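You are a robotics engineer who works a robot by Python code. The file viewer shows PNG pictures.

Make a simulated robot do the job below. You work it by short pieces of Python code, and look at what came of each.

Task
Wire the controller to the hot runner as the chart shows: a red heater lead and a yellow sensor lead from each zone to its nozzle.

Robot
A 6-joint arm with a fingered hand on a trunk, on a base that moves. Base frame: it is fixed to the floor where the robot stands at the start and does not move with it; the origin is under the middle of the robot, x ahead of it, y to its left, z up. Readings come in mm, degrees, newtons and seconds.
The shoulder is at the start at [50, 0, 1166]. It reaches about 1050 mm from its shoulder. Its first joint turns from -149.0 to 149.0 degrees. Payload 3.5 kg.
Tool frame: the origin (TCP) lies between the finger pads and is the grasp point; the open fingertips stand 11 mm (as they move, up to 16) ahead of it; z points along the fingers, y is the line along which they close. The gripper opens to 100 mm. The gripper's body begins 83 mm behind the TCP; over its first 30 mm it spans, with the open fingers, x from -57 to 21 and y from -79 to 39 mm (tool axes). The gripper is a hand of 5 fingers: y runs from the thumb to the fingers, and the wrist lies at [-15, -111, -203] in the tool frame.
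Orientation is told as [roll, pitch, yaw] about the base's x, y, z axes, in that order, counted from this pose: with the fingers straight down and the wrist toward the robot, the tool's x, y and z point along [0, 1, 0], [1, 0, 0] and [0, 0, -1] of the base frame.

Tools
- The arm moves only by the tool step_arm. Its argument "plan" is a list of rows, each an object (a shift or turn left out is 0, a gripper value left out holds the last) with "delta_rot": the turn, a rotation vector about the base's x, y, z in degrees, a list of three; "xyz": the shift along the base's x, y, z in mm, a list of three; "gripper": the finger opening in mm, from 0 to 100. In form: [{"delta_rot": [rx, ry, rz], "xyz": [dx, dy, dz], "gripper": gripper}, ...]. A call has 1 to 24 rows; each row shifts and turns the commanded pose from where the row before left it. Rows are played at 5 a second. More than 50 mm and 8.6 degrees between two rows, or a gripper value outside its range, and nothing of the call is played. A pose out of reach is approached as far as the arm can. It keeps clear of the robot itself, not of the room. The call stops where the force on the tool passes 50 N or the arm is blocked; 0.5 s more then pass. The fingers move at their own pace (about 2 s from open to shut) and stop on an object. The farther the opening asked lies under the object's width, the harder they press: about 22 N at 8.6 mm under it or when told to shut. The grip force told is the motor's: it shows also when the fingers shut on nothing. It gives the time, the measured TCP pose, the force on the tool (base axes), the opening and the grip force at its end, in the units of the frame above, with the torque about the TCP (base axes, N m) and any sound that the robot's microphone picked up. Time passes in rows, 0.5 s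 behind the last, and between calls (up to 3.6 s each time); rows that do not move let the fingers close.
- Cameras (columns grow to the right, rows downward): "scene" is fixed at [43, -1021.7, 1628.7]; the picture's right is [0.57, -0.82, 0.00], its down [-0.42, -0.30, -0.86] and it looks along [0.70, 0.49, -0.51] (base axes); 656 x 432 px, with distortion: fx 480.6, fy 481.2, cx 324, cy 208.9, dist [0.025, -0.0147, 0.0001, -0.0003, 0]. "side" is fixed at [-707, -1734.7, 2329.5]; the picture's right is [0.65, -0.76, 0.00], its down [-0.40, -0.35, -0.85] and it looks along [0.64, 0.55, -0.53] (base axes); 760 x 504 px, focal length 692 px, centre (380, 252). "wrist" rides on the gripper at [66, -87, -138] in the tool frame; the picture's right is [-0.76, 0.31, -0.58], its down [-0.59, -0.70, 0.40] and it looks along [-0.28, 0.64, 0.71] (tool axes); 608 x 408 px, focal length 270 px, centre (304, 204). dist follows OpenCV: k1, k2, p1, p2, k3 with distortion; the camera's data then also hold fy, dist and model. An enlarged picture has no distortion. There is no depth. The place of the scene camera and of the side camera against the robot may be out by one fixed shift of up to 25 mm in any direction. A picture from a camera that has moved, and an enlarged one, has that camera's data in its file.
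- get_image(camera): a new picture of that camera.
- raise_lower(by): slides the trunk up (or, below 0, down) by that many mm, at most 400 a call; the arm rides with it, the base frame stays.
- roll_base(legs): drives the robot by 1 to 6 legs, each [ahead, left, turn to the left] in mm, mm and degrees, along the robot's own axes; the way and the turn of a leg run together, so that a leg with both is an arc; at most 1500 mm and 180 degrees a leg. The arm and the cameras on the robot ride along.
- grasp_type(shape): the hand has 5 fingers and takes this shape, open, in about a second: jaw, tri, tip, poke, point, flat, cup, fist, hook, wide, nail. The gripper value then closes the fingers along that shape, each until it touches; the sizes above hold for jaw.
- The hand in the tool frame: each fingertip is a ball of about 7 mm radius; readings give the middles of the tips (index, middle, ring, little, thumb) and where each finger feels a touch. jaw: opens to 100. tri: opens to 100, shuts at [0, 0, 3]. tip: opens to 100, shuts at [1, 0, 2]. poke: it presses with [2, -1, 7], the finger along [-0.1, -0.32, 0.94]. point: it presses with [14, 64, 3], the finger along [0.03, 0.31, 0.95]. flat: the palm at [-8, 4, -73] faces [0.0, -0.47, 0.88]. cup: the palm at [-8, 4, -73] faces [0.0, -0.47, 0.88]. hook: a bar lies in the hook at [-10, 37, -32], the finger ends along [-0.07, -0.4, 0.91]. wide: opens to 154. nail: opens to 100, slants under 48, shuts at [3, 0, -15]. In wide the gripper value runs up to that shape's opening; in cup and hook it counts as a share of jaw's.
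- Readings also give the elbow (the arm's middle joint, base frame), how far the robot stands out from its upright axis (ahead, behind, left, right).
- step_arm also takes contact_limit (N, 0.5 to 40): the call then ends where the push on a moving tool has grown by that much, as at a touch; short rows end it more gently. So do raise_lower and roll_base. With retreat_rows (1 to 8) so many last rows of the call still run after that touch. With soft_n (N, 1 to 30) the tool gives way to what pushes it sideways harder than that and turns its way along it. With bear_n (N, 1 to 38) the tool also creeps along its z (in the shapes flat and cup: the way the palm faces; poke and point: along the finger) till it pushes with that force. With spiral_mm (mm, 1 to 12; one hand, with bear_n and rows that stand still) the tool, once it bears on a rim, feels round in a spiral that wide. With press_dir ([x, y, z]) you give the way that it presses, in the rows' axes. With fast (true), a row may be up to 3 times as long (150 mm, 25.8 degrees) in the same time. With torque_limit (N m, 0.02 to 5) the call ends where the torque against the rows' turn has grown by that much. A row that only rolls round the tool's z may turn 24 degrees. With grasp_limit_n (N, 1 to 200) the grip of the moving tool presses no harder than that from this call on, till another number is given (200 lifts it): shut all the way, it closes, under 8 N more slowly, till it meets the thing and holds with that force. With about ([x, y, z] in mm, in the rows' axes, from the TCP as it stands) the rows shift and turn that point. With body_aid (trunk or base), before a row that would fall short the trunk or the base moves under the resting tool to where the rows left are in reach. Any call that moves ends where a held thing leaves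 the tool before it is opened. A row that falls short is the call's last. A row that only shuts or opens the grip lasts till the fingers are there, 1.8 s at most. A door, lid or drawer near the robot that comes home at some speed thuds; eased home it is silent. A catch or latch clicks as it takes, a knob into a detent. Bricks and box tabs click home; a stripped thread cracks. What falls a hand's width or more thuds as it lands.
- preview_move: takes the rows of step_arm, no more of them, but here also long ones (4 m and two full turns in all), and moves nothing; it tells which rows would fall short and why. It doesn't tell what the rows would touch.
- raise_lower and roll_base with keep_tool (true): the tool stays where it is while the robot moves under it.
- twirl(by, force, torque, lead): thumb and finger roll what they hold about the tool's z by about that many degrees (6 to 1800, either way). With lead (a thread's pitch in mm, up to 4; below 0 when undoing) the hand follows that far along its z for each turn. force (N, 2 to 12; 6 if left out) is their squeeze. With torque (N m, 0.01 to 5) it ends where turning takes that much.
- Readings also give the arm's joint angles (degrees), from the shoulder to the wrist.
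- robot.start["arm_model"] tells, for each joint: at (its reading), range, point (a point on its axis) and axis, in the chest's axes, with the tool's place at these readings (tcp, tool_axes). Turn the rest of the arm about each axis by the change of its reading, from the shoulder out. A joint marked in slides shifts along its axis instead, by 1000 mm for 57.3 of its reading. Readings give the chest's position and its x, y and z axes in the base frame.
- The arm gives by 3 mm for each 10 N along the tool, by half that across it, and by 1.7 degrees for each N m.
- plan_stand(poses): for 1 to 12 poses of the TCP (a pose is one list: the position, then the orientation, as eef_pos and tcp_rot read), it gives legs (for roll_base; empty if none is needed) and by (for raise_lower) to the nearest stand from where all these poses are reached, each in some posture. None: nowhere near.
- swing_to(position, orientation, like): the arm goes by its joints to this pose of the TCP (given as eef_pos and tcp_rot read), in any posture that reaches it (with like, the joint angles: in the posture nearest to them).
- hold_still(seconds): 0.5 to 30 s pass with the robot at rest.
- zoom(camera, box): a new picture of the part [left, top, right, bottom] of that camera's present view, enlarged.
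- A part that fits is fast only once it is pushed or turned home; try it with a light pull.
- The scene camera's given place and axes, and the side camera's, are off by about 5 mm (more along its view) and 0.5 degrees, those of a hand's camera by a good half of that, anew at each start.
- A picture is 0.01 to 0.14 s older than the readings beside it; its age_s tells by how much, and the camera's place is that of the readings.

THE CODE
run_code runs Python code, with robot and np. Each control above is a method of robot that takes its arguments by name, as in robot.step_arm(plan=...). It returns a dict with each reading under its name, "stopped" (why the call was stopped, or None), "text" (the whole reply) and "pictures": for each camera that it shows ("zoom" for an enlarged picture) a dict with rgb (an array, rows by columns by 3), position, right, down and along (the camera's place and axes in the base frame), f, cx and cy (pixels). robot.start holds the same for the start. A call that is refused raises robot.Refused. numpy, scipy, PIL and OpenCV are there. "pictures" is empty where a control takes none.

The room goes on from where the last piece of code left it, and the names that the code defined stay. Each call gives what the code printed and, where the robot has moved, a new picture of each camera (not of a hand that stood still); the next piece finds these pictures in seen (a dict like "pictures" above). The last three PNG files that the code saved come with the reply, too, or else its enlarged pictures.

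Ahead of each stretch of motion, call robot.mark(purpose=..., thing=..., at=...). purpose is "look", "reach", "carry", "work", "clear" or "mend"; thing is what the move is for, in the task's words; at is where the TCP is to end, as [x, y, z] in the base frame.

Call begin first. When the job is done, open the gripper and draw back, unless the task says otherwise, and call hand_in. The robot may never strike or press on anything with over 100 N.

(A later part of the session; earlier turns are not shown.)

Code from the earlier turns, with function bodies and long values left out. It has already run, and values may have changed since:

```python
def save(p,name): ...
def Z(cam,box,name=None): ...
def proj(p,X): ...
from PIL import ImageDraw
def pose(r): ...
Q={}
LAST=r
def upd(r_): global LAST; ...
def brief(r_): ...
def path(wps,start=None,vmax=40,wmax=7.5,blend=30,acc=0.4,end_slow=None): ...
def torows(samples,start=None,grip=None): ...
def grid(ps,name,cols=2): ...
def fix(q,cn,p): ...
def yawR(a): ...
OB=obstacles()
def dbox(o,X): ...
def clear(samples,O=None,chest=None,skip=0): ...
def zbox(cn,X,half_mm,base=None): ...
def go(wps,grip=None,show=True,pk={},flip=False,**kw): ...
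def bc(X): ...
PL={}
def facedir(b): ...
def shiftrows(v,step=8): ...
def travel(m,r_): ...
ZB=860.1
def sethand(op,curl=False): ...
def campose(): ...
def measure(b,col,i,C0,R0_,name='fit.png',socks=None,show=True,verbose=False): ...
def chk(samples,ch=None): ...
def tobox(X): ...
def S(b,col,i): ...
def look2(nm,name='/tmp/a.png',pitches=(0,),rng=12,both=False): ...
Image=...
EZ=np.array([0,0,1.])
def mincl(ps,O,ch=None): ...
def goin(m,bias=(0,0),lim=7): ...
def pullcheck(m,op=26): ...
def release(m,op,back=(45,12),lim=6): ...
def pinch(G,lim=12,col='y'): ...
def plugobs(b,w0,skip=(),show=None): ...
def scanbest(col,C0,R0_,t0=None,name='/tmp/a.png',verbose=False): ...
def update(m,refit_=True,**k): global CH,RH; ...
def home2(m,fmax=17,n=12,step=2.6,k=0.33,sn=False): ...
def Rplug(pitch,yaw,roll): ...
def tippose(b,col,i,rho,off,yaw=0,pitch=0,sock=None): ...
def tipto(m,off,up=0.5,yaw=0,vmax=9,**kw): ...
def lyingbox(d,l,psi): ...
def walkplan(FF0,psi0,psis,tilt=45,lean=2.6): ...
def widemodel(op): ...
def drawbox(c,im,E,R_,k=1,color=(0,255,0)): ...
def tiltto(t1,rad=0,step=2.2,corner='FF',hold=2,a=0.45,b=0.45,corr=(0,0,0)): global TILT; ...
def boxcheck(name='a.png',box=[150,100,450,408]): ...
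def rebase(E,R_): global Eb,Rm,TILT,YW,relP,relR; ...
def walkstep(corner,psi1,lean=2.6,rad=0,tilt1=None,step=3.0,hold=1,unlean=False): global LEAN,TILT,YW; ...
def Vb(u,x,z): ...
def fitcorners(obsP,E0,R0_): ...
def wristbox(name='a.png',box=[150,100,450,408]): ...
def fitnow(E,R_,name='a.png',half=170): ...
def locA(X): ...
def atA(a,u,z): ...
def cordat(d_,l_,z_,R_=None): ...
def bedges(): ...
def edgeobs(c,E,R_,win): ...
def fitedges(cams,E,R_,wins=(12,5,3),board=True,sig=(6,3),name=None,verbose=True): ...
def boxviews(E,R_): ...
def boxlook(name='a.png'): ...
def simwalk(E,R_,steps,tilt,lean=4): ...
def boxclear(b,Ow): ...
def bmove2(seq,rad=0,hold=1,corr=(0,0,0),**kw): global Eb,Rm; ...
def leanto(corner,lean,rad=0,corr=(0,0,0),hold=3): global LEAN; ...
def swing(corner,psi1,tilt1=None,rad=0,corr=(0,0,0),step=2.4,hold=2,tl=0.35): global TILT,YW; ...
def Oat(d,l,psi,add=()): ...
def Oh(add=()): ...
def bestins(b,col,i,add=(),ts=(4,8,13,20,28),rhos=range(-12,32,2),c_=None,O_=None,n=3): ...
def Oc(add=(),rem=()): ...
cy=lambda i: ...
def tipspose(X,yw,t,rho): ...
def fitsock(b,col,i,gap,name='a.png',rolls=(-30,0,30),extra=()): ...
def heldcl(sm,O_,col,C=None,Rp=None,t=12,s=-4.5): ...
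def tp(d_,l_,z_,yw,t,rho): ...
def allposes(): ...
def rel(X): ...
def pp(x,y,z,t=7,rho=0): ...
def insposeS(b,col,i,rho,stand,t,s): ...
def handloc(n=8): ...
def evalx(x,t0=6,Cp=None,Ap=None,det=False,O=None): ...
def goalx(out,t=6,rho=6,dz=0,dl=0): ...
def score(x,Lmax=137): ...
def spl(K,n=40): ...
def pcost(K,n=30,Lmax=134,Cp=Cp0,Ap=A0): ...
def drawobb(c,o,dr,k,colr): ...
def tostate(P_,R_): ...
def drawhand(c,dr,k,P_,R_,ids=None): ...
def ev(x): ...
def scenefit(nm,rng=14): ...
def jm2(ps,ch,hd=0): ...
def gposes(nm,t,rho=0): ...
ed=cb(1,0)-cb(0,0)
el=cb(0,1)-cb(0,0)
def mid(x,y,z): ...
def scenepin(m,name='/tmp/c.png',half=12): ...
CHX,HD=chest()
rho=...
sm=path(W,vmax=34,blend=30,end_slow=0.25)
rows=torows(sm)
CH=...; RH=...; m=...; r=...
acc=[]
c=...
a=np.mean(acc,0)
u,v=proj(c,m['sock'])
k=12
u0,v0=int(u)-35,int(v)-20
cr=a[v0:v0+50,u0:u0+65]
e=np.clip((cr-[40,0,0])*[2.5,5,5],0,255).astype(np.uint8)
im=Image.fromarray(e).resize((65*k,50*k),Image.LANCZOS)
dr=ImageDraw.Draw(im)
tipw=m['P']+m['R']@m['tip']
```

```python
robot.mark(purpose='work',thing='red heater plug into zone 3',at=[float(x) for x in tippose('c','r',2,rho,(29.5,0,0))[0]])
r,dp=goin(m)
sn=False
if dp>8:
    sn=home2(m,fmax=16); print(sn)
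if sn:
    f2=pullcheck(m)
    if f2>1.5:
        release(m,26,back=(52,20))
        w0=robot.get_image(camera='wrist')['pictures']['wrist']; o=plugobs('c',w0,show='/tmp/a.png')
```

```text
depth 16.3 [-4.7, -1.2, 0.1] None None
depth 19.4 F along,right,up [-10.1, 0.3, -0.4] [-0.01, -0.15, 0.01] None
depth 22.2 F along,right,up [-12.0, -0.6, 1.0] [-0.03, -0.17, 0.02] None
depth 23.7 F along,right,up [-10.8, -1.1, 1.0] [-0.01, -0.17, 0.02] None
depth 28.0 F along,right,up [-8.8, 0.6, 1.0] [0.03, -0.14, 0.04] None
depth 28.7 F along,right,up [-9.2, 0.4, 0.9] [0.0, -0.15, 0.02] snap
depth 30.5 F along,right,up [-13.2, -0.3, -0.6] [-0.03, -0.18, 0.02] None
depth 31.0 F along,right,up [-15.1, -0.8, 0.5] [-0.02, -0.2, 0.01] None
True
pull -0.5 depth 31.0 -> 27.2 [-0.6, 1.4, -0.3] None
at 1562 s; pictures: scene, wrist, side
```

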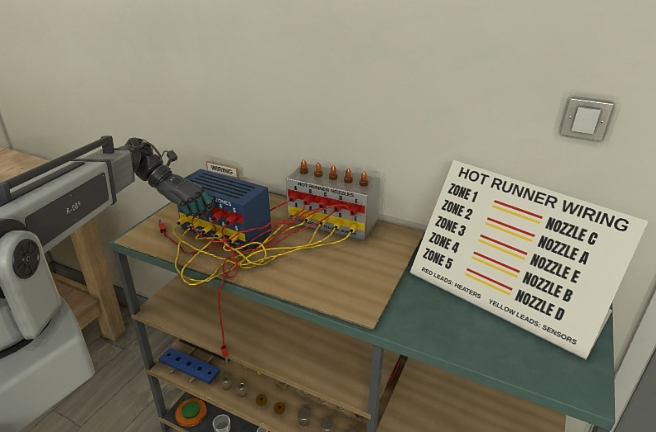

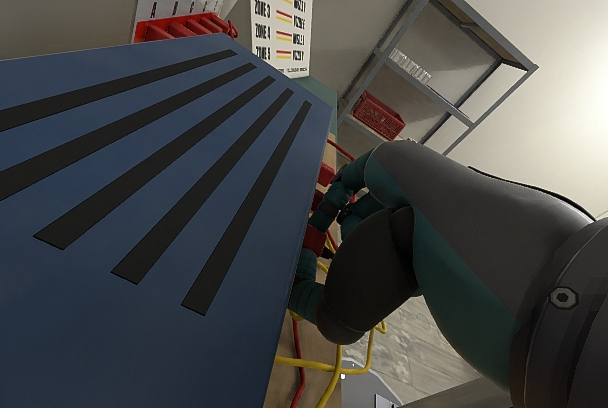

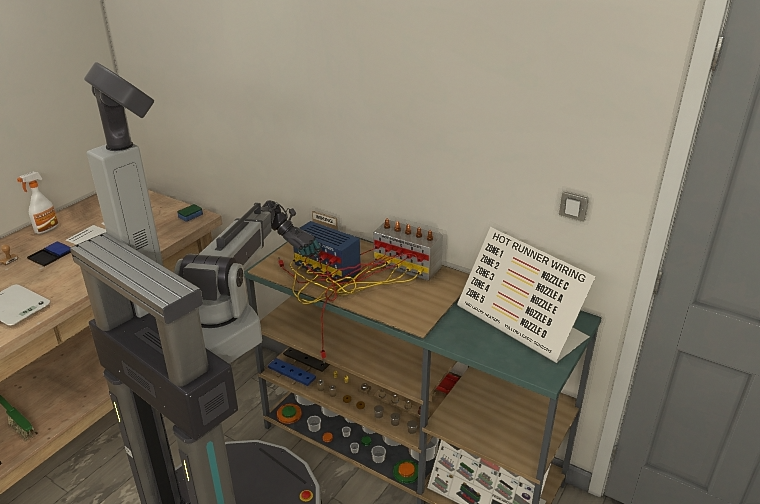

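```python
dd=facedir('c'); r=upd(robot.step_arm(plan=shiftrows(-dd*2.4,5))); f2=np.array(r['force'])@dd; print(f2,travel(m,r),r.get('heard'))
if f2>1.5:
    release(m,26,back=(52,20))
    w0=robot.get_image(camera='wrist')['pictures']['wrist']; o=plugobs('c',w0,show='/tmp/a.png')
```

```text
6.5475135531005835 26.420560955277082 None
back [692.4, -160.4, 968.8] [0.3, 0.4, -0.8] None
('r', 2) off along,right,up [-0.48, -1.22, 1.2] roll -20 [(530, 0)] 17.0
('r', 3) off along,right,up [0.05, -1.08, 1.0] roll -52 [(397, 0)] 17.0
('r', 4) off along,right,up [0.77, -0.42, 0.49] roll 15 [(391, 0)] 6.6
('y', 1) off along,right,up [-0.65, -1.0, 1.09] roll -13 [(592, 0)] 16.9
('y', 2) off along,right,up [-0.36, -0.82, 0.46] roll -31 [(495, 0)] 19.4
('y', 3) off along,right,up [0.0, 0.0, 0.0] roll -25 [(0, 0)] 0.0
('y', 4) off along,right,up [1.08, -1.26, -0.15] roll 39 [(222, 0)] 7.0
at 1567 s; pictures: scene, wrist, side, a.png
```

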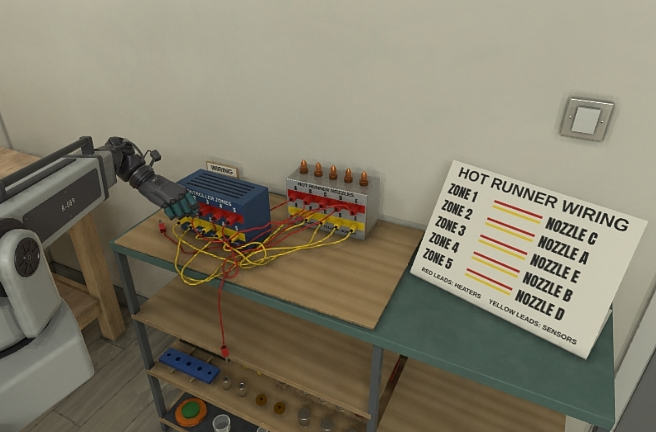

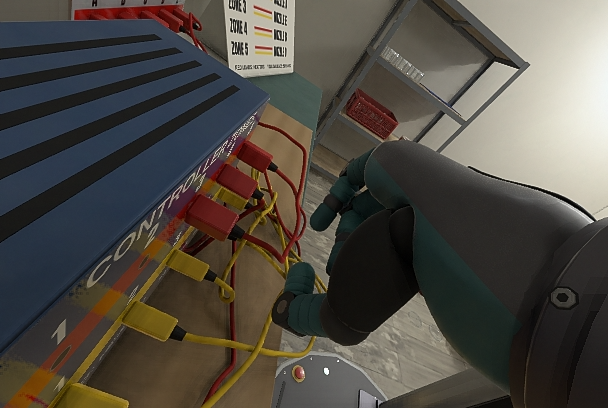

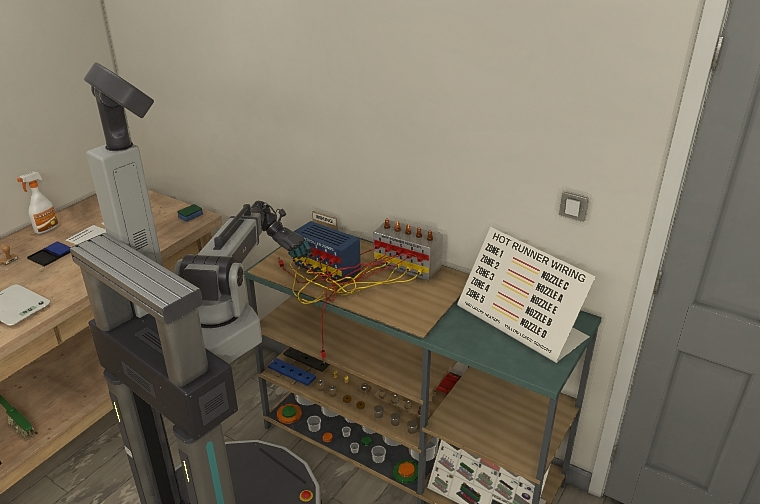

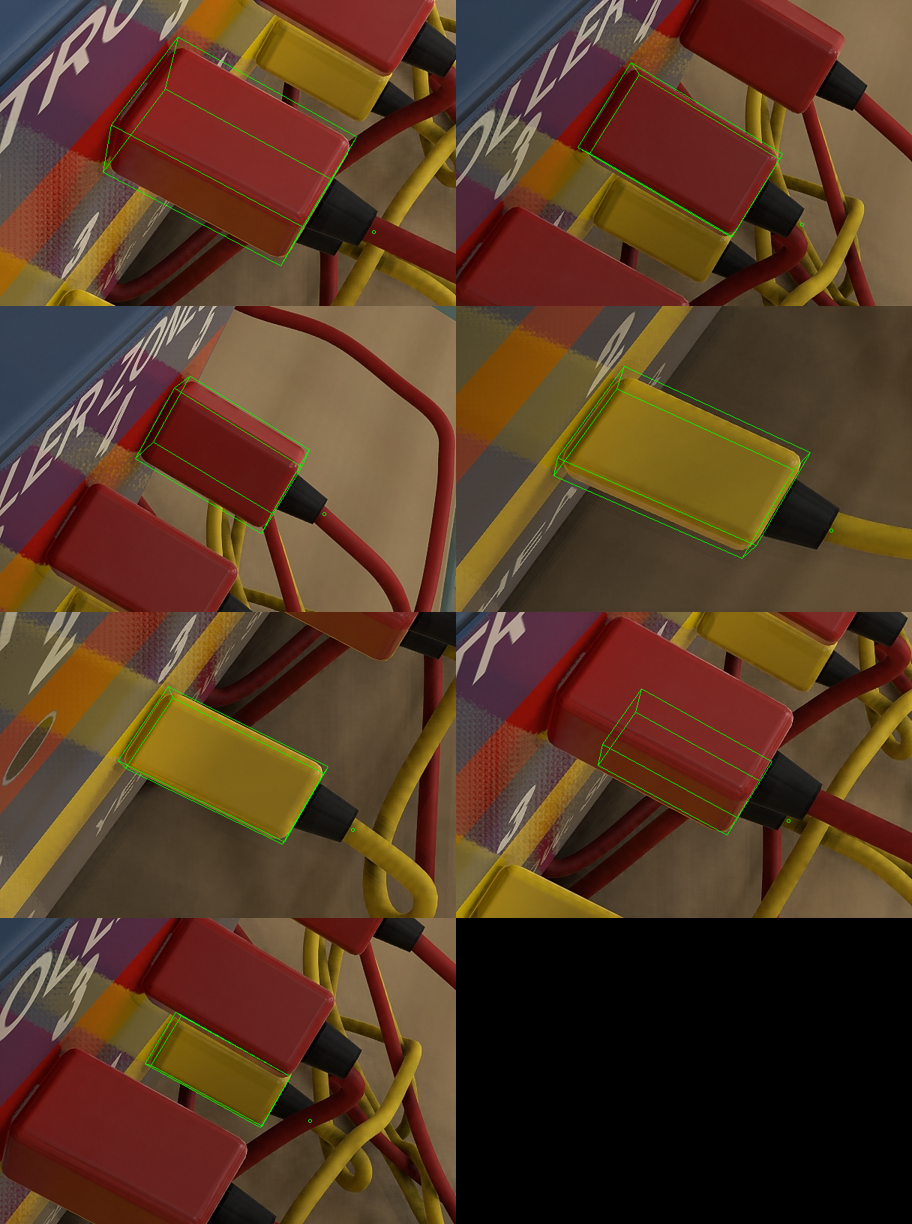

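```python
sethand(26); PL['Rr4']=(np.array([719.7,4.7,868.2]),60.2); C_,y_,im=scenefit('Rr4')
O_=Oc()
for t_,rh,dy in ((9,1,0),(9,-4,0),(9,5,0),(9,1,8),(9,1,-8)):
    C,yw=PL['Rr4']; G=tipspose(C-yawR(yw)[:,0]*5+EZ*0.7,yw+dy,t_,rh); ps=[(G[0]+EZ*z,G[1]) for z in (0,17,34,60,100)]
    print(t_,rh,dy,clear(ps,O_),[jm2([p],CHX,HD) for p in ps])
a=Z('scene',[145,190,275,290]); save(a,'/tmp/c.png'); grid([im],'/tmp/a.png',cols=1)
```

```text
Rr4 [98. 89.] 60 -> [96.6 93. ] 59.9 [(151, 26)]
9 1 0 {'c': (0.8, 4, 4), 'board': (1.9, 0, 3), 'cy0': (7.0, 0, 8), 'cy0b': (6.5, 1, 10)} [12, 11, 10, 8, 6]
9 -4 0 {'c': (3.1, 4, 4), 'board': (0.9, 0, 0), 'cy0': (10.5, 0, 8), 'cy0b': (8.2, 1, 10)} [12, 10, 9, 7, 5]
9 5 0 {'c': (-0.6, 4, 4), 'board': (0.5, 0, 3), 'cy0': (4.1, 0, 8), 'cy0b': (4.0, 0, 10), 'cy1b': (39.9, 0, 13)} [13, 12, 11, 9, 8]
9 1 8 {'c': (5.0, 4, 4), 'board': (1.9, 0, 3), 'cy0': (4.8, 0, 8), 'cy0b': (-1.2, 0, 10), 'cy1': (39.0, 0, 10), 'cy1b': (39.1, 0, 10)} [10, 8, 7, 5, 3]
9 1 -8 {'c': (0.0, 3, 4), 'board': (1.9, 0, 3), 'cy0': (11.6, 0, 8), 'cy0b': (8.6, 0, 8)} [16, 14, 13, 12, 10]
at 1567 s; pictures: c.png, a.png
```

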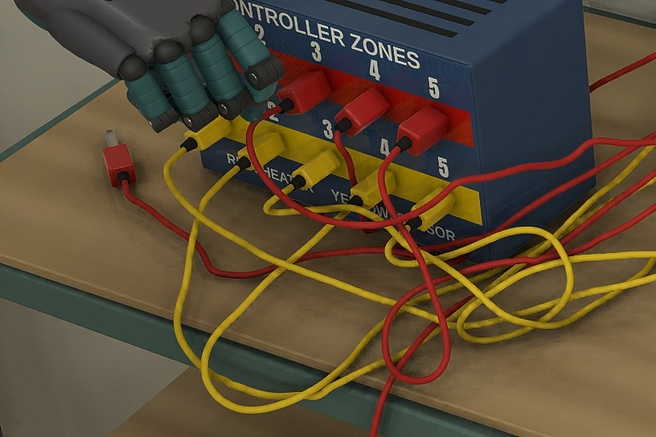

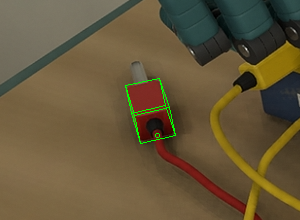

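```python
C,yw=PL['Rr4']; C=(C+C_)/2
for op in (26,23):
  sethand(op)
  for t_,rh,dy,s_ in ((9,-4,0,5),(9,-8,0,5),(9,-8,3,5),(9,-8,3,7),(4,-8,3,7),(14,-8,3,7),(9,-12,3,6)):
    G=tipspose(C-yawR(yw)[:,0]*s_+EZ*1.5,yw+dy,t_,rh); off=-el*10-ed*6
    ps=[G,(G[0]+EZ*16,G[1]),(G[0]+EZ*36+off,G[1])]
    print(op,t_,rh,dy,s_,clear(ps,O_),[jm2([p],CHX,HD) for p in ps])
sethand(26)
```

```text
26 9 -4 0 5 {'c': (2.6, 1, 4), 'board': (1.7, 0, 0), 'cy0': (9.2, 0, 8), 'cy0b': (7.4, 0, 8)} [11, 10, 8]
26 9 -8 0 5 {'c': (4.7, 1, 4), 'board': (0.3, 0, 0), 'cy0': (10.6, 1, 8), 'cy0b': (9.3, 1, 10)} [11, 10, 8]
26 9 -8 3 5 {'c': (5.5, 1, 4), 'board': (0.3, 0, 0), 'cy0': (9.5, 1, 8), 'cy0b': (6.4, 1, 10)} [10, 8, 6]
26 9 -8 3 7 {'c': (4.6, 1, 4), 'board': (0.3, 0, 0), 'cy0': (8.6, 1, 8), 'cy0b': (6.8, 1, 10)} [9, 7, 6]
26 4 -8 3 7 {'c': (5.9, 1, 4), 'board': (0.3, 0, 0), 'cy0': (9.8, 1, 8), 'cy0b': (7.4, 1, 10)} [13, 11, 10]
26 14 -8 3 7 {'c': (3.7, 1, 4), 'board': (0.2, 0, 0), 'cy0': (7.7, 1, 8), 'cy0b': (5.0, 0, 8)} [6, 4, 2]
26 9 -12 3 6 {'c': (7.3, 1, 4), 'board': (-1.1, 0, 0), 'cy0': (10.4, 1, 8), 'cy0b': (8.1, 1, 10)} [9, 8, 6]
23 9 -4 0 5 {'c': (4.0, 1, 4), 'board': (1.8, 0, 0), 'cy0': (9.2, 0, 8), 'cy0b': (7.4, 0, 8)} [11, 10, 8]
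23 9 -8 0 5 {'c': (6.1, 1, 4), 'board': (0.5, 0, 0), 'cy0': (10.6, 1, 8), 'cy0b': (9.3, 1, 10)} [11, 10, 8]
23 9 -8 3 5 {'c': (6.8, 1, 4), 'board': (0.5, 0, 0), 'cy0': (9.5, 1, 8), 'cy0b': (6.4, 1, 10)} [10, 8, 6]
23 9 -8 3 7 {'c': (6.0, 1, 4), 'board': (0.5, 0, 0), 'cy0': (8.6, 1, 8), 'cy0b': (6.8, 1, 10)} [9, 7, 6]
23 4 -8 3 7 {'c': (7.2, 1, 4), 'board': (0.5, 0, 0), 'cy0': (9.8, 1, 8), 'cy0b': (7.4, 1, 10)} [13, 11, 10]
23 14 -8 3 7 {'c': (5.1, 1, 4), 'board': (0.5, 0, 0), 'cy0': (7.7, 1, 8), 'cy0b': (5.0, 0, 8)} [6, 4, 2]
23 9 -12 3 6 {'c': (8.6, 1, 4), 'board': (-0.8, 0, 0), 'cy0': (10.4, 1, 8), 'cy0b': (8.1, 1, 10)} [9, 8, 6]
at 1567 s; pictures: none, as the robot has not moved
```

```python
sethand(24); G=tipspose(C-yawR(yw)[:,0]*5+EZ*1.5,yw,6,-7); H=(G[0]+EZ*36-el*10-ed*6,G[1]); P_,R_=pose(LAST)
W=[(P_+EZ*10-el*20-ed*4,R_),tp(36,150,128,25,8,-12),tp(62,80,95,53,6,-8),H]
sm=path(W,vmax=36,blend=30,end_slow=0.25); print(len(sm),chk(sm),clear(sm,Oc()),[jm2([p],CHX,HD) for p in sm])
assert not chk(sm) and mincl(sm,Oc())[0]>10
robot.mark(purpose='reach',thing='red heater lead of nozzle A, free plug',at=[float(x) for x in G[0]])
go(W,24,pk=dict(vmax=36,blend=30,end_slow=0.25))
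C2,y2,_=look2('Rr4')
```

```text
12 [] {'c': (17.1, 11, 4), 'board': (36.8, 11, 0), 'cy0': (27.1, 11, 8), 'cy0b': (26.6, 11, 10)} [12, 12, 10, 8, 6, 6, 6, 6, 7, 8, 10, 10]
stopped: None | t: 1569.7 | eef_pos: [708.0, 4.7, 889.5] | tcp_rot: [5.7, -6.8, -29.9] | force: [-0.1, 0.0, -1.1] | moment: [0.0, 0.01, -0.02] | grip_width: 24.4 | grasp_force: 0.0 | fingertips: [[3.1, 18.9, -14.1], [-8.4, -12.2, -32.1], [-22.5, -16.8, -40.7], [-33.1, -16.7, -49.2], [2.3, -20.3, -15.2]] | joint angles: [-42.1, 74.6, 0.0, 2.4, -45.8, -62.3, 91.8] | joints allow a turn about the tool's z of: [100.0, -30.0]
Rr4 was [719.7   4.7] 60.2 now [720.8   3.4 868.1] pitch,yaw,roll [ 0.1 60.   0.2] [(405, 37)] 22.6
at 1570 s; pictures: scene, wrist, side, a.png
```

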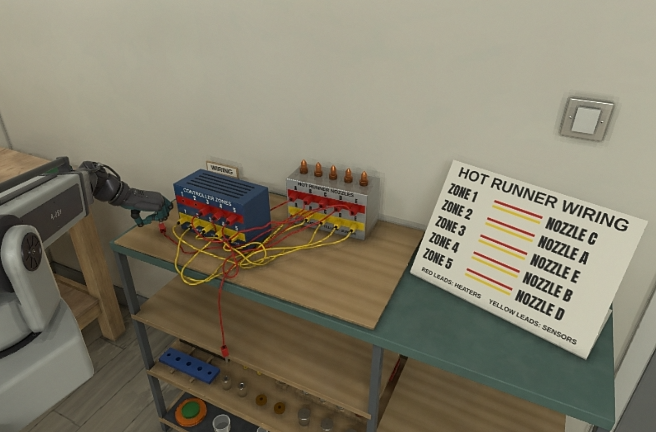

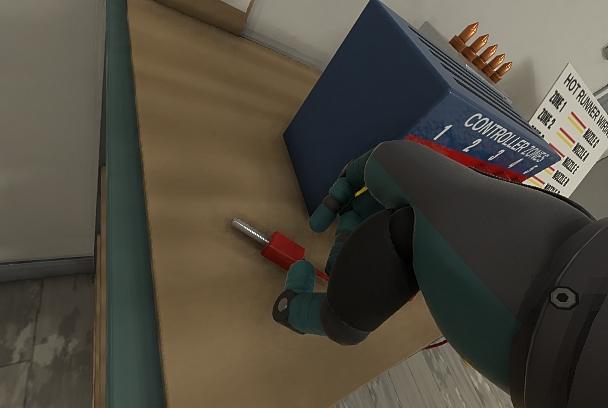

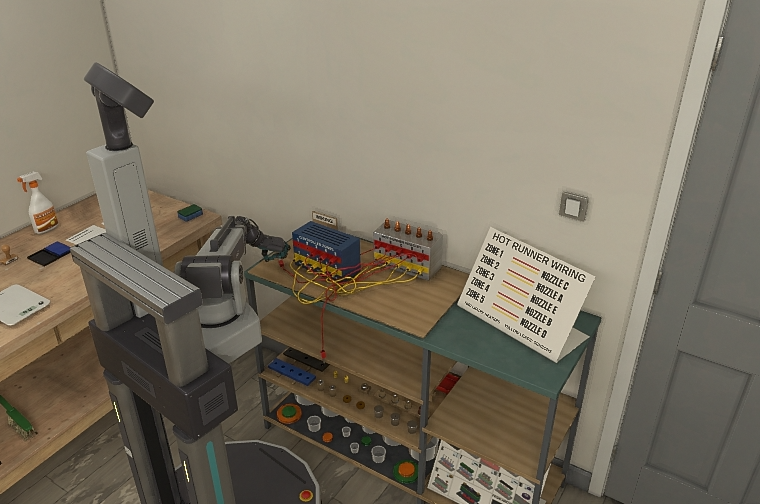

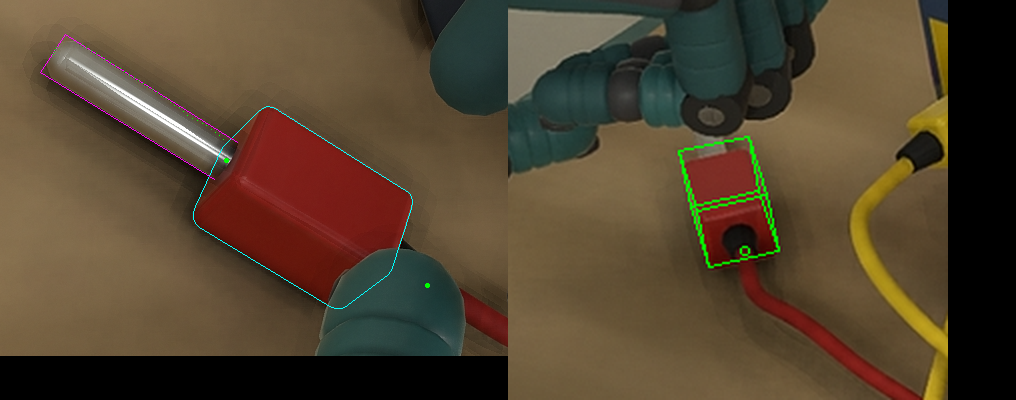

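```python
G=tipspose(C2-yawR(y2)[:,0]*5+EZ*1.5,y2,6,-7)
Pc,Rc,Pn,Rn=campose(); sm=path([(G[0]+EZ*15-el*0.5,G[1]),G],start=(Pc,Rc),vmax=9,blend=3); print(clear(sm,Oc()))
r=upd(robot.step_arm(plan=torows(sm,start=(Pc,Rc)),contact_limit=6)); brief(r)
ok=False
if not r['stopped']:
    ok=pinch(G,22,'r'); print(ok); sethand(16,True)
if ok:
    del PL['Rr4']; CH,RH=scanbest('r',np.array([8,-1,-13.]),Rplug(6,-2,-4),t0=6)
    P_,R_=pose(LAST); O_=Oc()
    for rho in (-24,-20,-16,-12,-8):
        ps=[tippose('c','r',1,rho,o) for o in ((-28,0,8),(-5,0,0),(29.5,0,0))]; print(rho,clear(ps,O_),jm2(ps,CHX,HD))
```

```text
{'c': (5.9, 5, 4), 'board': (0.8, 5, 0), 'cy0': (11.1, 4, 8), 'cy0b': (8.5, 3, 10)}
stopped: stopped in row 6: the force on the tool changed by as much as was asked; the commanded pose now lies on the row's line, as far along as the tool got | t: 1571.8 | eef_pos: [719.4, -1.5, 865.9] | tcp_rot: [5.8, -7.5, -29.7] | force: [-0.4, 3.9, -0.5] | moment: [-0.15, 0.02, 0.13] | grip_width: 23.0 | grasp_force: 0.0 | fingertips: [[2.9, 18.0, -14.2], [-8.4, -12.2, -32.1], [-22.5, -16.8, -40.7], [-33.1, -16.7, -49.2], [2.3, -20.3, -15.2]] | touch: [[-3.5, 53.3, -39.6], None, None, None, None] | joint angles: [-40.9, 72.0, 0.0, 2.9, -47.5, -59.6, 93.4] | joints allow a turn about the tool's z of: [100.0, -40.0] | stopped in row 6: the force on the tool changed by as much as was asked; the commanded pose now lies on the row's line, as far along as the tool got
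at 1572 s; pictures: scene, wrist, side
```

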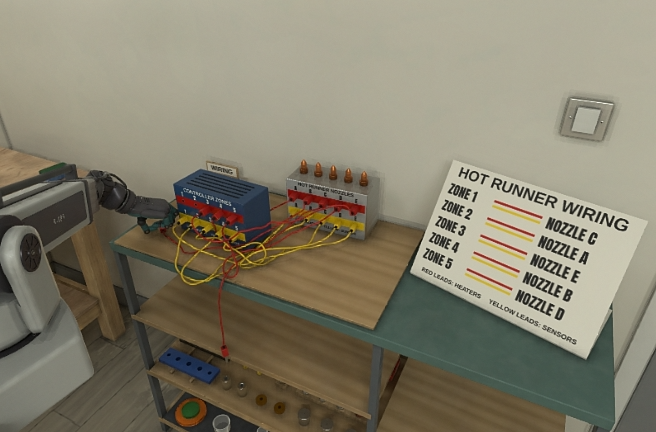

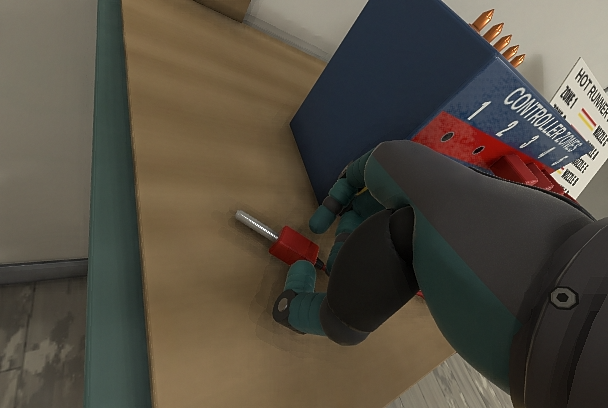

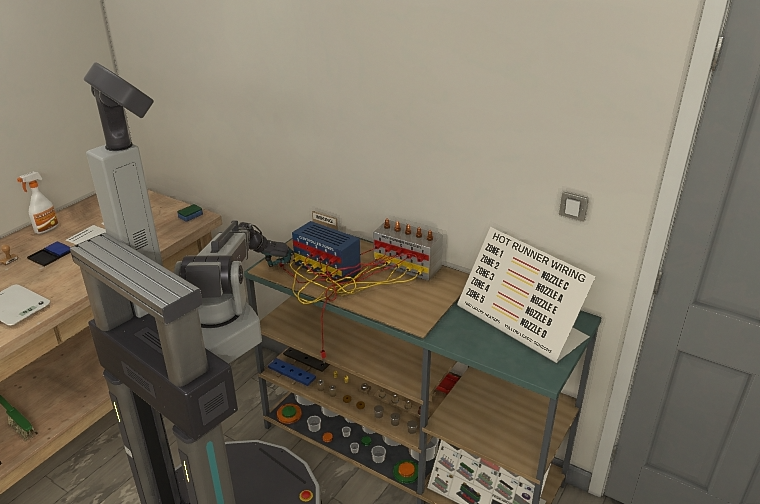

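```python
P_,R_=pose(LAST); X=P_+R_@np.array([-3.5,53.3,-39.6]); print(bc(X),X[2]-ZB,tobox(X) if True else 0,dbox(OB['c'],X[None]),clear([(P_,R_)],Oc()))
C3,y3,_=look2('Rr4'); print(G[0]-P_)
G2=tipspose(C3-yawR(y3)[:,0]*2.5+yawR(y3)[:,1]*1.8+EZ*1.5,y3,6,-8); print(G2[0]-P_,clear([G2],Oc()))
```

```text
[129.8 130.5] 51.46660184374866 [-121.     1.    52.5] [1.9] {'c': (7.5, 0, 4), 'board': (11.4, 0, 0), 'cy0': (12.3, 0, 8), 'cy0b': (8.9, 0, 10)}
Rr4 was [719.7   4.7] 60.2 now [720.5   3.3 868.2] pitch,yaw,roll [ 0.1 60.1  0.1] [(395, 37)] 20.5
[ -0.3  -1.5 -10.8]
[ -0.6   1.3 -10.7] {'c': (9.3, 0, 4), 'board': (0.5, 0, 0), 'cy0': (14.5, 0, 8), 'cy0b': (11.6, 0, 10)}
at 1572 s; pictures: a.png
```

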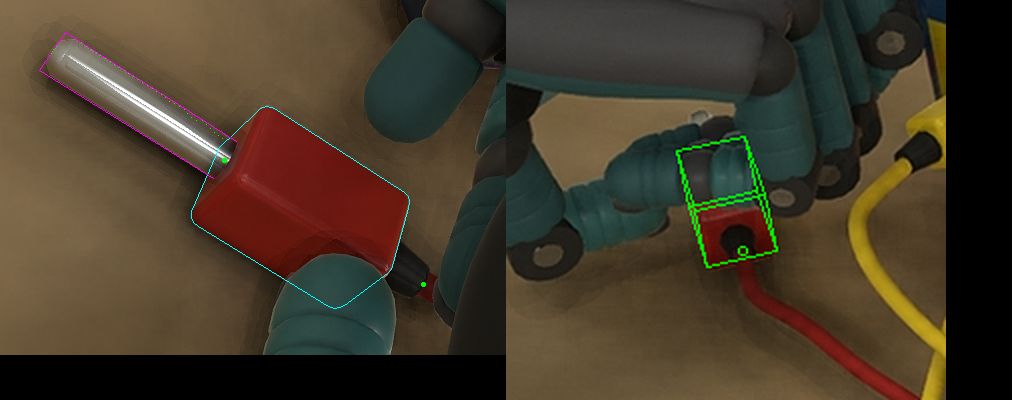

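```python
G=tipspose(C3-yawR(y3)[:,0]*2.5+yawR(y3)[:,1]*2.3+EZ*1.6,y3,6,-8.5)
Pc,Rc,Pn,Rn=campose(); sm=path([(np.r_[G[0][:2],Pc[2]-3],G[1]),G],start=(Pc,Rc),vmax=6,blend=1); print(clear(sm,Oc()))
r=upd(robot.step_arm(plan=torows(sm,start=(Pc,Rc)),contact_limit=8)); brief(r)
ok=False
if not r['stopped']:
    ok=pinch(G,22,'r'); print(ok); sethand(16,True)
if ok:
    del PL['Rr4']; CH,RH=scanbest('r',np.array([6,-1,-13.]),Rplug(6,-2,-4),t0=6)
    P_,R_=pose(LAST); O_=Oc()
    for rho in (-24,-20,-16,-12,-8):
        ps=[tippose('c','r',1,rho,o) for o in ((-28,0,8),(-5,0,0),(29.5,0,0))]; print(rho,clear(ps,O_),jm2(ps,CHX,HD))
```

```text
{'c': (8.4, 0, 4), 'board': (0.5, 3, 0), 'cy0': (13.1, 0, 8), 'cy0b': (9.9, 0, 10)}
stopped: None | t: 1573.0 | eef_pos: [716.7, -1.8, 855.3] | tcp_rot: [6.1, -8.3, -30.1] | force: [-0.2, -0.1, 2.2] | moment: [-0.04, 0.04, 0.04] | grip_width: 24.7 | grasp_force: 0.0 | fingertips: [[1.3, 19.7, -13.8], [-8.4, -12.2, -32.1], [-22.5, -16.8, -40.7], [-33.1, -16.7, -49.2], [2.3, -20.3, -15.2]] | touch: [[-2.8, 54.9, -40.4], None, None, None, [-0.4, -43.4, -10.1]] | joint angles: [-41.4, 70.8, 0.0, 3.1, -48.9, -59.1, 95.7] | joints allow a turn about the tool's z of: [100.0, -50.0]
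err [ 0.1 -0.8 -0.1]
closed 8.9 [-0.8, -0.5, 1.8] [[5.5, 6.8, -16.1], None, None, None, [3.7, -9.4, -12.5]] [4.1, 11.1, -16.2] [2.7, -14.0, -15.6]
True
in hand [  7.2  -2.4 -13.4] [ 5.  -4.3 -5.3] [(436, 35)] cost 24.1 tips yaw -3.2 scores [32, 18, 7, -14, -28, -14, 12, 32, -28]
-24 {'c': (7.9, 2, 2), 'cy0': (34.3, 2, 1), 'cy0b': (37.3, 2, 1), 'cr2': (14.3, 2, 3), 'cr2b': (20.3, 2, 3), 'cy1': (37.8, 2, 0)} 3
-20 {'c': (7.9, 2, 2), 'cy0': (37.2, 2, 1), 'cr2': (13.1, 2, 3), 'cr2b': (19.0, 2, 3), 'cy1': (38.7, 2, 0)} 4
-16 {'c': (8.0, 2, 2), 'cr2': (11.9, 2, 3), 'cr2b': (17.9, 2, 3), 'cy1': (39.6, 2, 0)} 6
-12 {'c': (8.0, 2, 2), 'cr2': (10.2, 2, 3), 'cr2b': (16.6, 2, 3)} 8
-8 {'c': (8.0, 2, 2), 'cr2': (8.4, 2, 3), 'cr2b': (14.9, 2, 3)} 10
at 1574 s; pictures: scene, wrist, side, a.png
```

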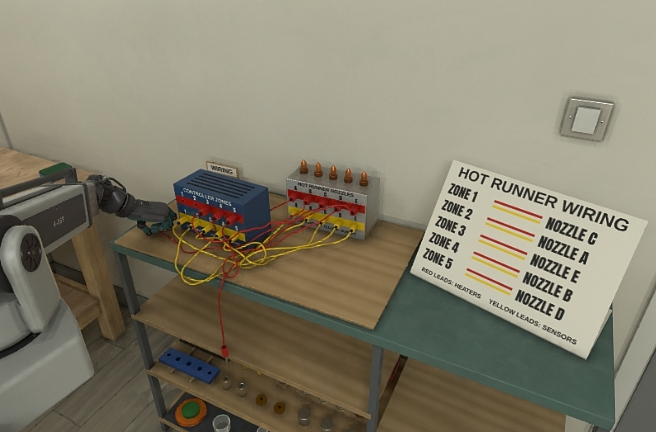

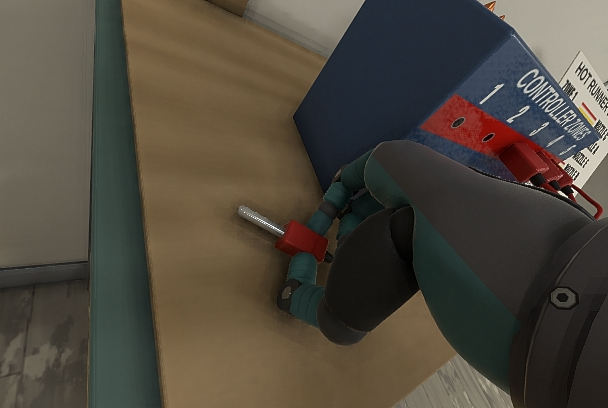

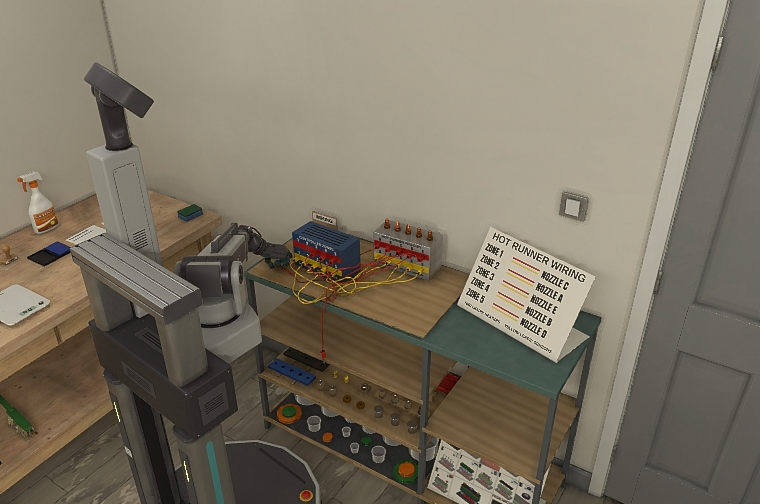

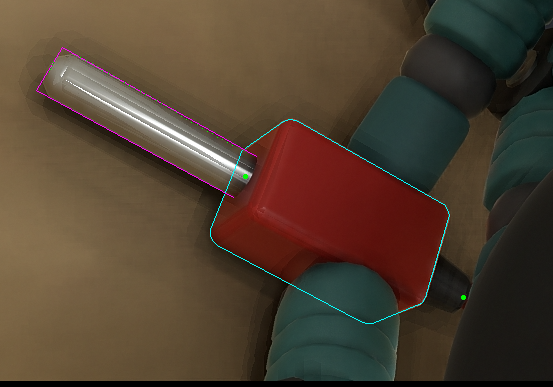

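```python
rho=-14; E1=tippose('c','r',1,rho,(-26,0,7))
W=[(P_+EZ*18-ed*14,R_),tp(58,105,58,42,6,-10),tp(46,165,98,16,6,-13),E1]
sm=path(W,vmax=26,blend=20,end_slow=0.25); print(len(sm),chk(sm),clear(sm,Oc()),heldcl(sm,Oc(),'r',CH,RH),[jm2([p],CHX,HD) for p in sm])
assert not chk(sm) and heldcl(sm,Oc(),'r',CH,RH)[0]>1
robot.mark(purpose='carry',thing='red heater lead from nozzle A to zone 2',at=[float(x) for x in tippose('c','r',1,rho,(29.5,0,0))[0]])
rows=torows(sm)
r=upd(robot.step_arm(plan=rows[:5])); brief(r)
if not r['stopped'] and np.linalg.norm(r['force'])<3:
    r=upd(robot.step_arm(plan=rows[5:],contact_limit=5)); brief(r)
    if not r['stopped']:
        CH,RH=scanbest('r',CH,RH,t0=6)
        m=measure('c','r',1,CH,RH,socks=[('r',1),('r',0)]); m['C'],m['Rm']=CH,RH; update(m,refit_=False)
```

```text
12 [] {'c': (16.0, 0, 4), 'board': (8.6, 0, 0), 'cy0': (17.3, 0, 8), 'cy0b': (14.3, 0, 8), 'cr2b': (38.7, 11, 3)} (6.3, 'board', 0) [11, 9, 10, 11, 12, 13, 15, 16, 13, 10, 8, 7]
stopped: None | t: 1576.0 | eef_pos: [681.3, -30.6, 910.5] | tcp_rot: [6.0, -10.7, -52.5] | force: [1.0, -0.2, 0.6] | moment: [0.0, 0.0, 0.03] | grip_width: 8.2 | grasp_force: 22.0 | fingertips: [[4.3, 11.0, -15.1], [-7.8, -14.8, -49.3], [-22.8, -20.4, -54.3], [-31.7, -17.3, -62.0], [2.6, -12.9, -14.0]] | touch: [[4.2, 6.1, -15.3], None, None, None, [2.9, -8.1, -12.3]] | joint angles: [-44.6, 76.0, 0.0, 2.7, -48.6, -81.5, 109.1] | joints allow a turn about the tool's z of: [80.0, -20.0]
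stopped: None | t: 1580.5 | eef_pos: [688.4, -117.9, 953.7] | tcp_rot: [6.0, -14.0, -89.7] | force: [-0.1, 0.1, 0.3] | moment: [0.0, 0.03, -0.01] | grip_width: 7.8 | grasp_force: 21.8 | fingertips: [[4.2, 11.8, -15.3], [-7.8, -14.8, -49.3], [-22.8, -20.4, -54.3], [-31.7, -17.3, -62.0], [2.6, -12.9, -14.0]] | touch: [[4.4, 7.8, -15.1], None, None, None, [2.4, -7.5, -12.0]] | joint angles: [-36.5, 80.7, 0.0, 5.1, -44.5, -107.0, 124.9] | joints allow a turn about the tool's z of: [20.0, -40.0]
in hand [  6.8  -0.8 -12.1] [ 5.4 -4.3 -2.6] [(428, 35)] cost 19.5 tips yaw -3.7 scores [28, 16, 4, -19, -32, -19, 7, 30, -32]
shift [-2.28, 1.23, 3.1, -0.02, 0.0, 0.57] {('r', 0): (0.29, [-0.5, -0.4]), ('r', 1): (0.21, [0.7, 0.5])}
plug [  6.8  -0.8 -12. ] [ 5.6 -4.2 -2.4] [(421, 35)] cost 17.1 | tip [49.9 -4.  -7.8] | tip-socket along,right,up [-23.47, 4.1, 2.91] axis right,up deg [ 0.1 -0.8]
tip-socket along,right,up [-23.43, 3.91, 3.08] axis right,up [-0.  -0.6]
at 1581 s; pictures: scene, wrist, side, a.png, fit.png
```

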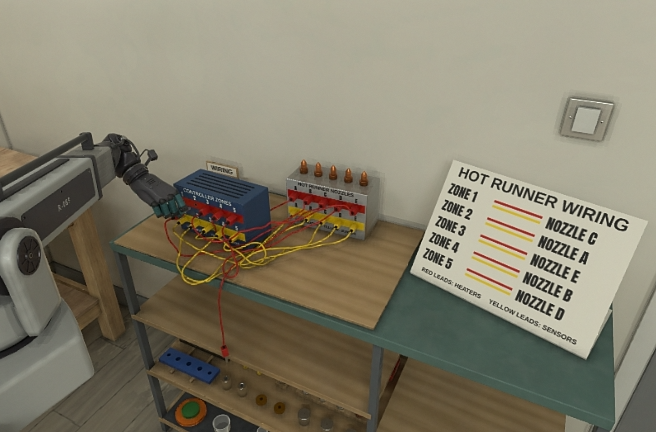

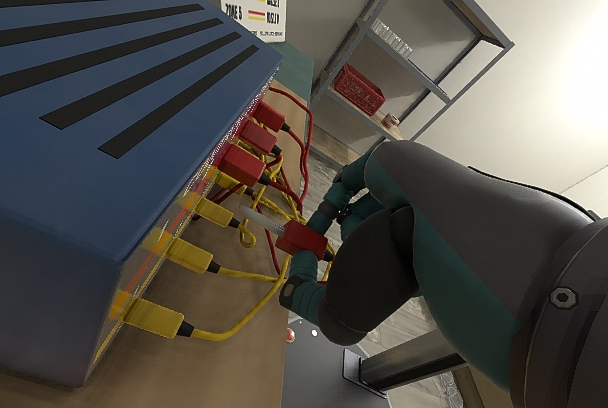

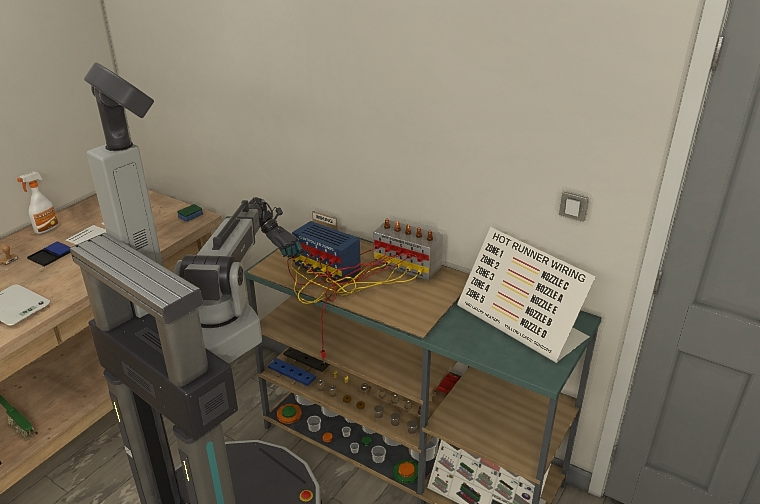

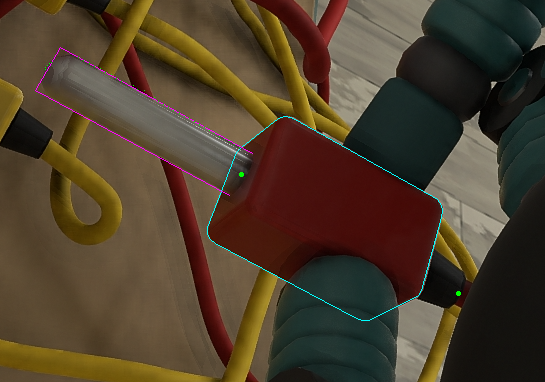

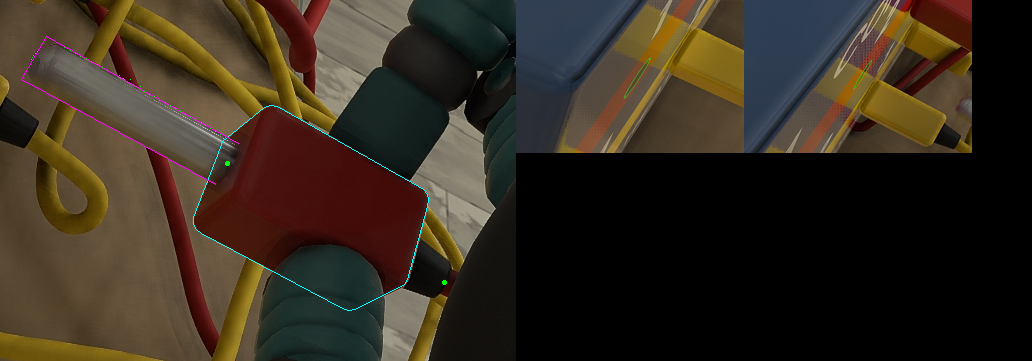

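```python
o=plugobs('c',m['w0'])
print(m['sock']-S('c','r',1))
def pinview(m,name='/tmp/a.png',n=8,gain=([40,0,0],[2.5,5,5])):
    acc=[]
    for k_ in range(n):
        c=fix(Q,'scene',zbox('scene',m['sock']-facedir(m['b'])*8,20)); acc.append(np.asarray(c['rgb']).astype(float))
    a=np.mean(acc,0); u,v=proj(c,m['sock']); k=8; u0,v0=int(u)-70,int(v)-25
    cr=a[v0:v0+80,u0:u0+100]; e=np.clip((cr-gain[0])*gain[1],0,255).astype(np.uint8); ims=[]
    for e_ in (e,cr.astype(np.uint8)):
        im=Image.fromarray(e_).resize((100*k,80*k),Image.LANCZOS); dr=ImageDraw.Draw(im); tipw=m['P']+m['R']@m['tip']; out=[]
        for X_ in (m['sock'],tipw,tipw-m['A']*10):
            p=(proj(c,X_)-[u0,v0]+0.5)*k; dr.ellipse([p[0]-4,p[1]-4,p[0]+4,p[1]+4],outline=(255,255,255)); out.append(p.round())
        ims.append(np.array(im))
    U=yawR(Q[m['b']+'a'])[:,0]; J=[((proj(c,m['sock']+e)-proj(c,m['sock']))*k).round(1) for e in (facedir(m['b']),U,EZ)]
    print(out,J); Image.fromarray(np.hstack(ims)).save(name)
pinview(m)
```

```text
('r', 2) off along,right,up [-0.19, -1.9, 2.63] roll -22 [(566, 0)] 31.1
('r', 3) off along,right,up [0.23, -0.49, 1.08] roll -46 [(375, 0)] 18.7
('r', 4) off along,right,up [0.77, 1.91, 0.42] roll 14 [(352, 0)] 6.6
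('y', 0) off along,right,up [-0.89, -0.49, 2.01] roll -16 [(685, 0)] 41.1
('y', 1) off along,right,up [-0.44, -0.55, 1.23] roll -14 [(580, 0)] 21.4
('y', 2) off along,right,up [-0.04, 0.35, 0.74] roll -37 [(450, 0)] 17.0
('y', 3) off along,right,up [1.61, -6.7, 0.29] roll -16 [(193, 0)] 12.1
('y', 4) off along,right,up [1.5, 2.11, 0.02] roll 21 [(130, 0)] 4.7
[-1.2  1.4  3.1]
[array([565., 207.]), array([311., 364.]), array([181., 443.])] [array([12.6, -7.8]), array([13.3,  4.6]), array([ -2.5, -15.3])]
at 1581 s; pictures: a.png
```

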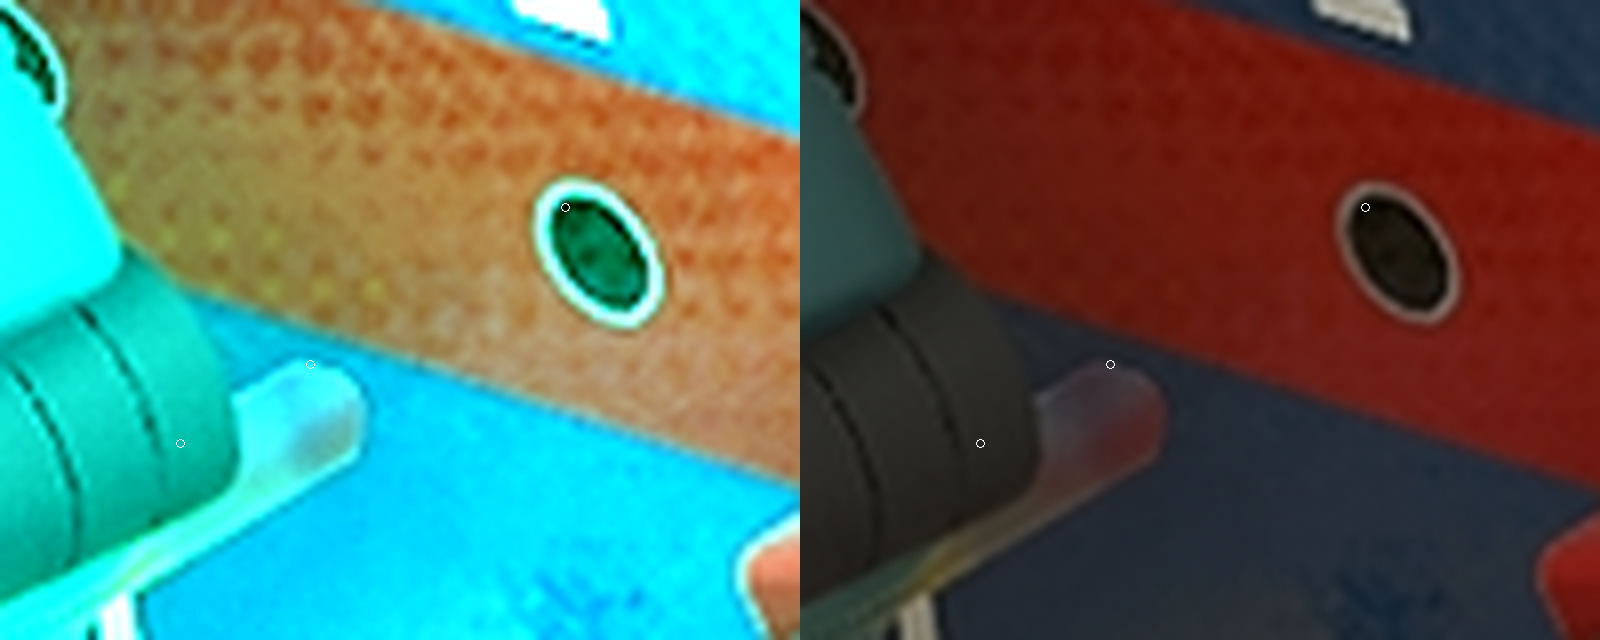

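```python
robot.mark(purpose='work',thing='red heater plug into zone 2',at=[float(x) for x in tippose('c','r',1,rho,(29.5,0,0))[0]])
tipto(m,(-5,0,-0.4)); update(m,refit_=False)
r,dp=goin(m,bias=(0,-0.4))
sn=False
if dp>8:
    sn=home2(m,fmax=16); print(sn, LAST.get('touch'))
```

```text
[0.0, -0.1, -0.3] None
tip-socket along,right,up [-4.89, 0.59, -1.42] axis right,up [0.1 0.8]
depth 16.3 [-3.6, 0.0, -0.8] None None
depth 18.7 F along,right,up [-6.4, 1.5, -0.4] [0.02, -0.12, -0.01] None
depth 22.9 F along,right,up [-10.7, 1.5, -1.2] [0.04, -0.13, 0.01] None
depth 26.5 F along,right,up [-9.3, 0.9, 0.7] [-0.01, -0.16, -0.01] None
depth 27.7 F along,right,up [-9.2, -0.0, 0.9] [0.02, -0.16, -0.02] None
depth 31.8 F along,right,up [-10.3, -1.6, 2.5] [0.02, -0.16, 0.04] None
depth 33.9 F along,right,up [-10.1, -1.5, -1.0] [0.02, -0.14, 0.03] snap
depth 34.7 F along,right,up [-13.7, -0.6, 0.6] [-0.01, -0.19, 0.1] None
True [[2.4, 8.8, -14.2], None, None, None, [2.7, -6.8, -11.0]]
at 1588 s; pictures: scene, wrist, side
```

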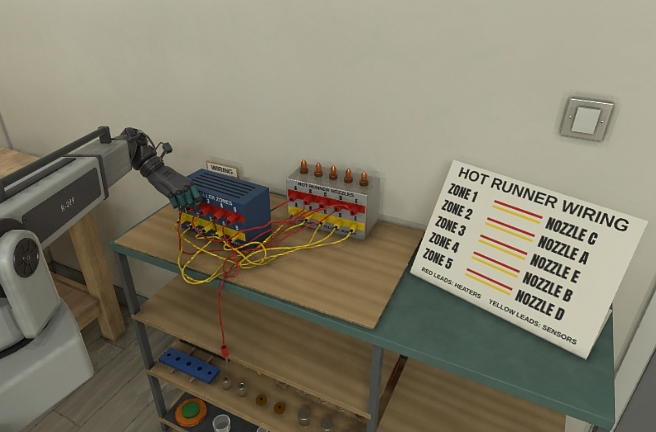

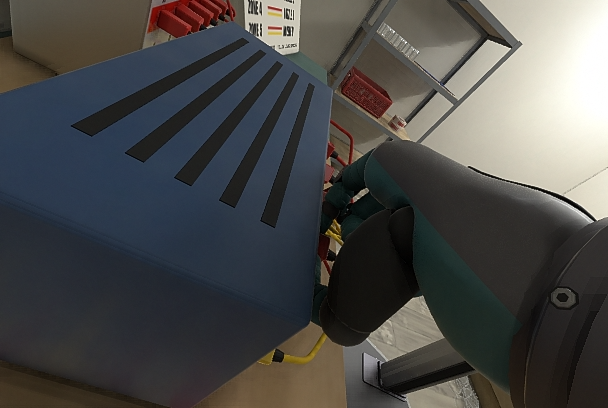

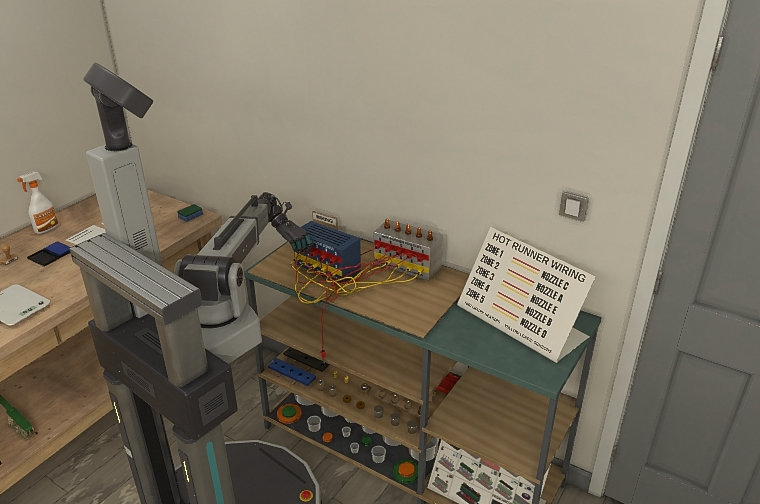

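```python
dd=facedir('c'); f=-np.array(LAST['force'])@dd
r=upd(robot.step_arm(plan=shiftrows(-dd*(f+7)*0.47,5))); f2=np.array(r['force'])@dd; print(f2,travel(m,r),r.get('heard'))
if f2>1.0:
    release(m,26,back=(54,20))
    w0=robot.get_image(camera='wrist')['pictures']['wrist']; o=plugobs('c',w0,skip=[('y',3),('y',4)],show='/tmp/a.png')
```

```text
2.0736037119206885 31.133975981226985 None
back [688.5, -112.8, 970.2] [-0.8, -1.2, 0.4] None
('r', 1) off along,right,up [-0.04, -0.4, 0.7] roll -15 [(556, 0)] 7.3
('r', 2) off along,right,up [0.26, -1.07, 1.09] roll -21 [(515, 0)] 14.1
('r', 3) off along,right,up [0.61, -1.06, 0.15] roll -47 [(374, 0)] 8.9
('r', 4) off along,right,up [1.16, -0.65, 0.21] roll 15 [(329, 0)] 4.8
('y', 0) off along,right,up [-0.28, -0.19, 1.16] roll -15 [(655, 0)] 35.2
('y', 1) off along,right,up [0.05, -0.4, 0.29] roll -14 [(532, 0)] 15.0
('y', 2) off along,right,up [0.0, 0.0, 0.0] roll -25 [(0, 0)] 0.0
at 1593 s; pictures: scene, wrist, side, a.png
```

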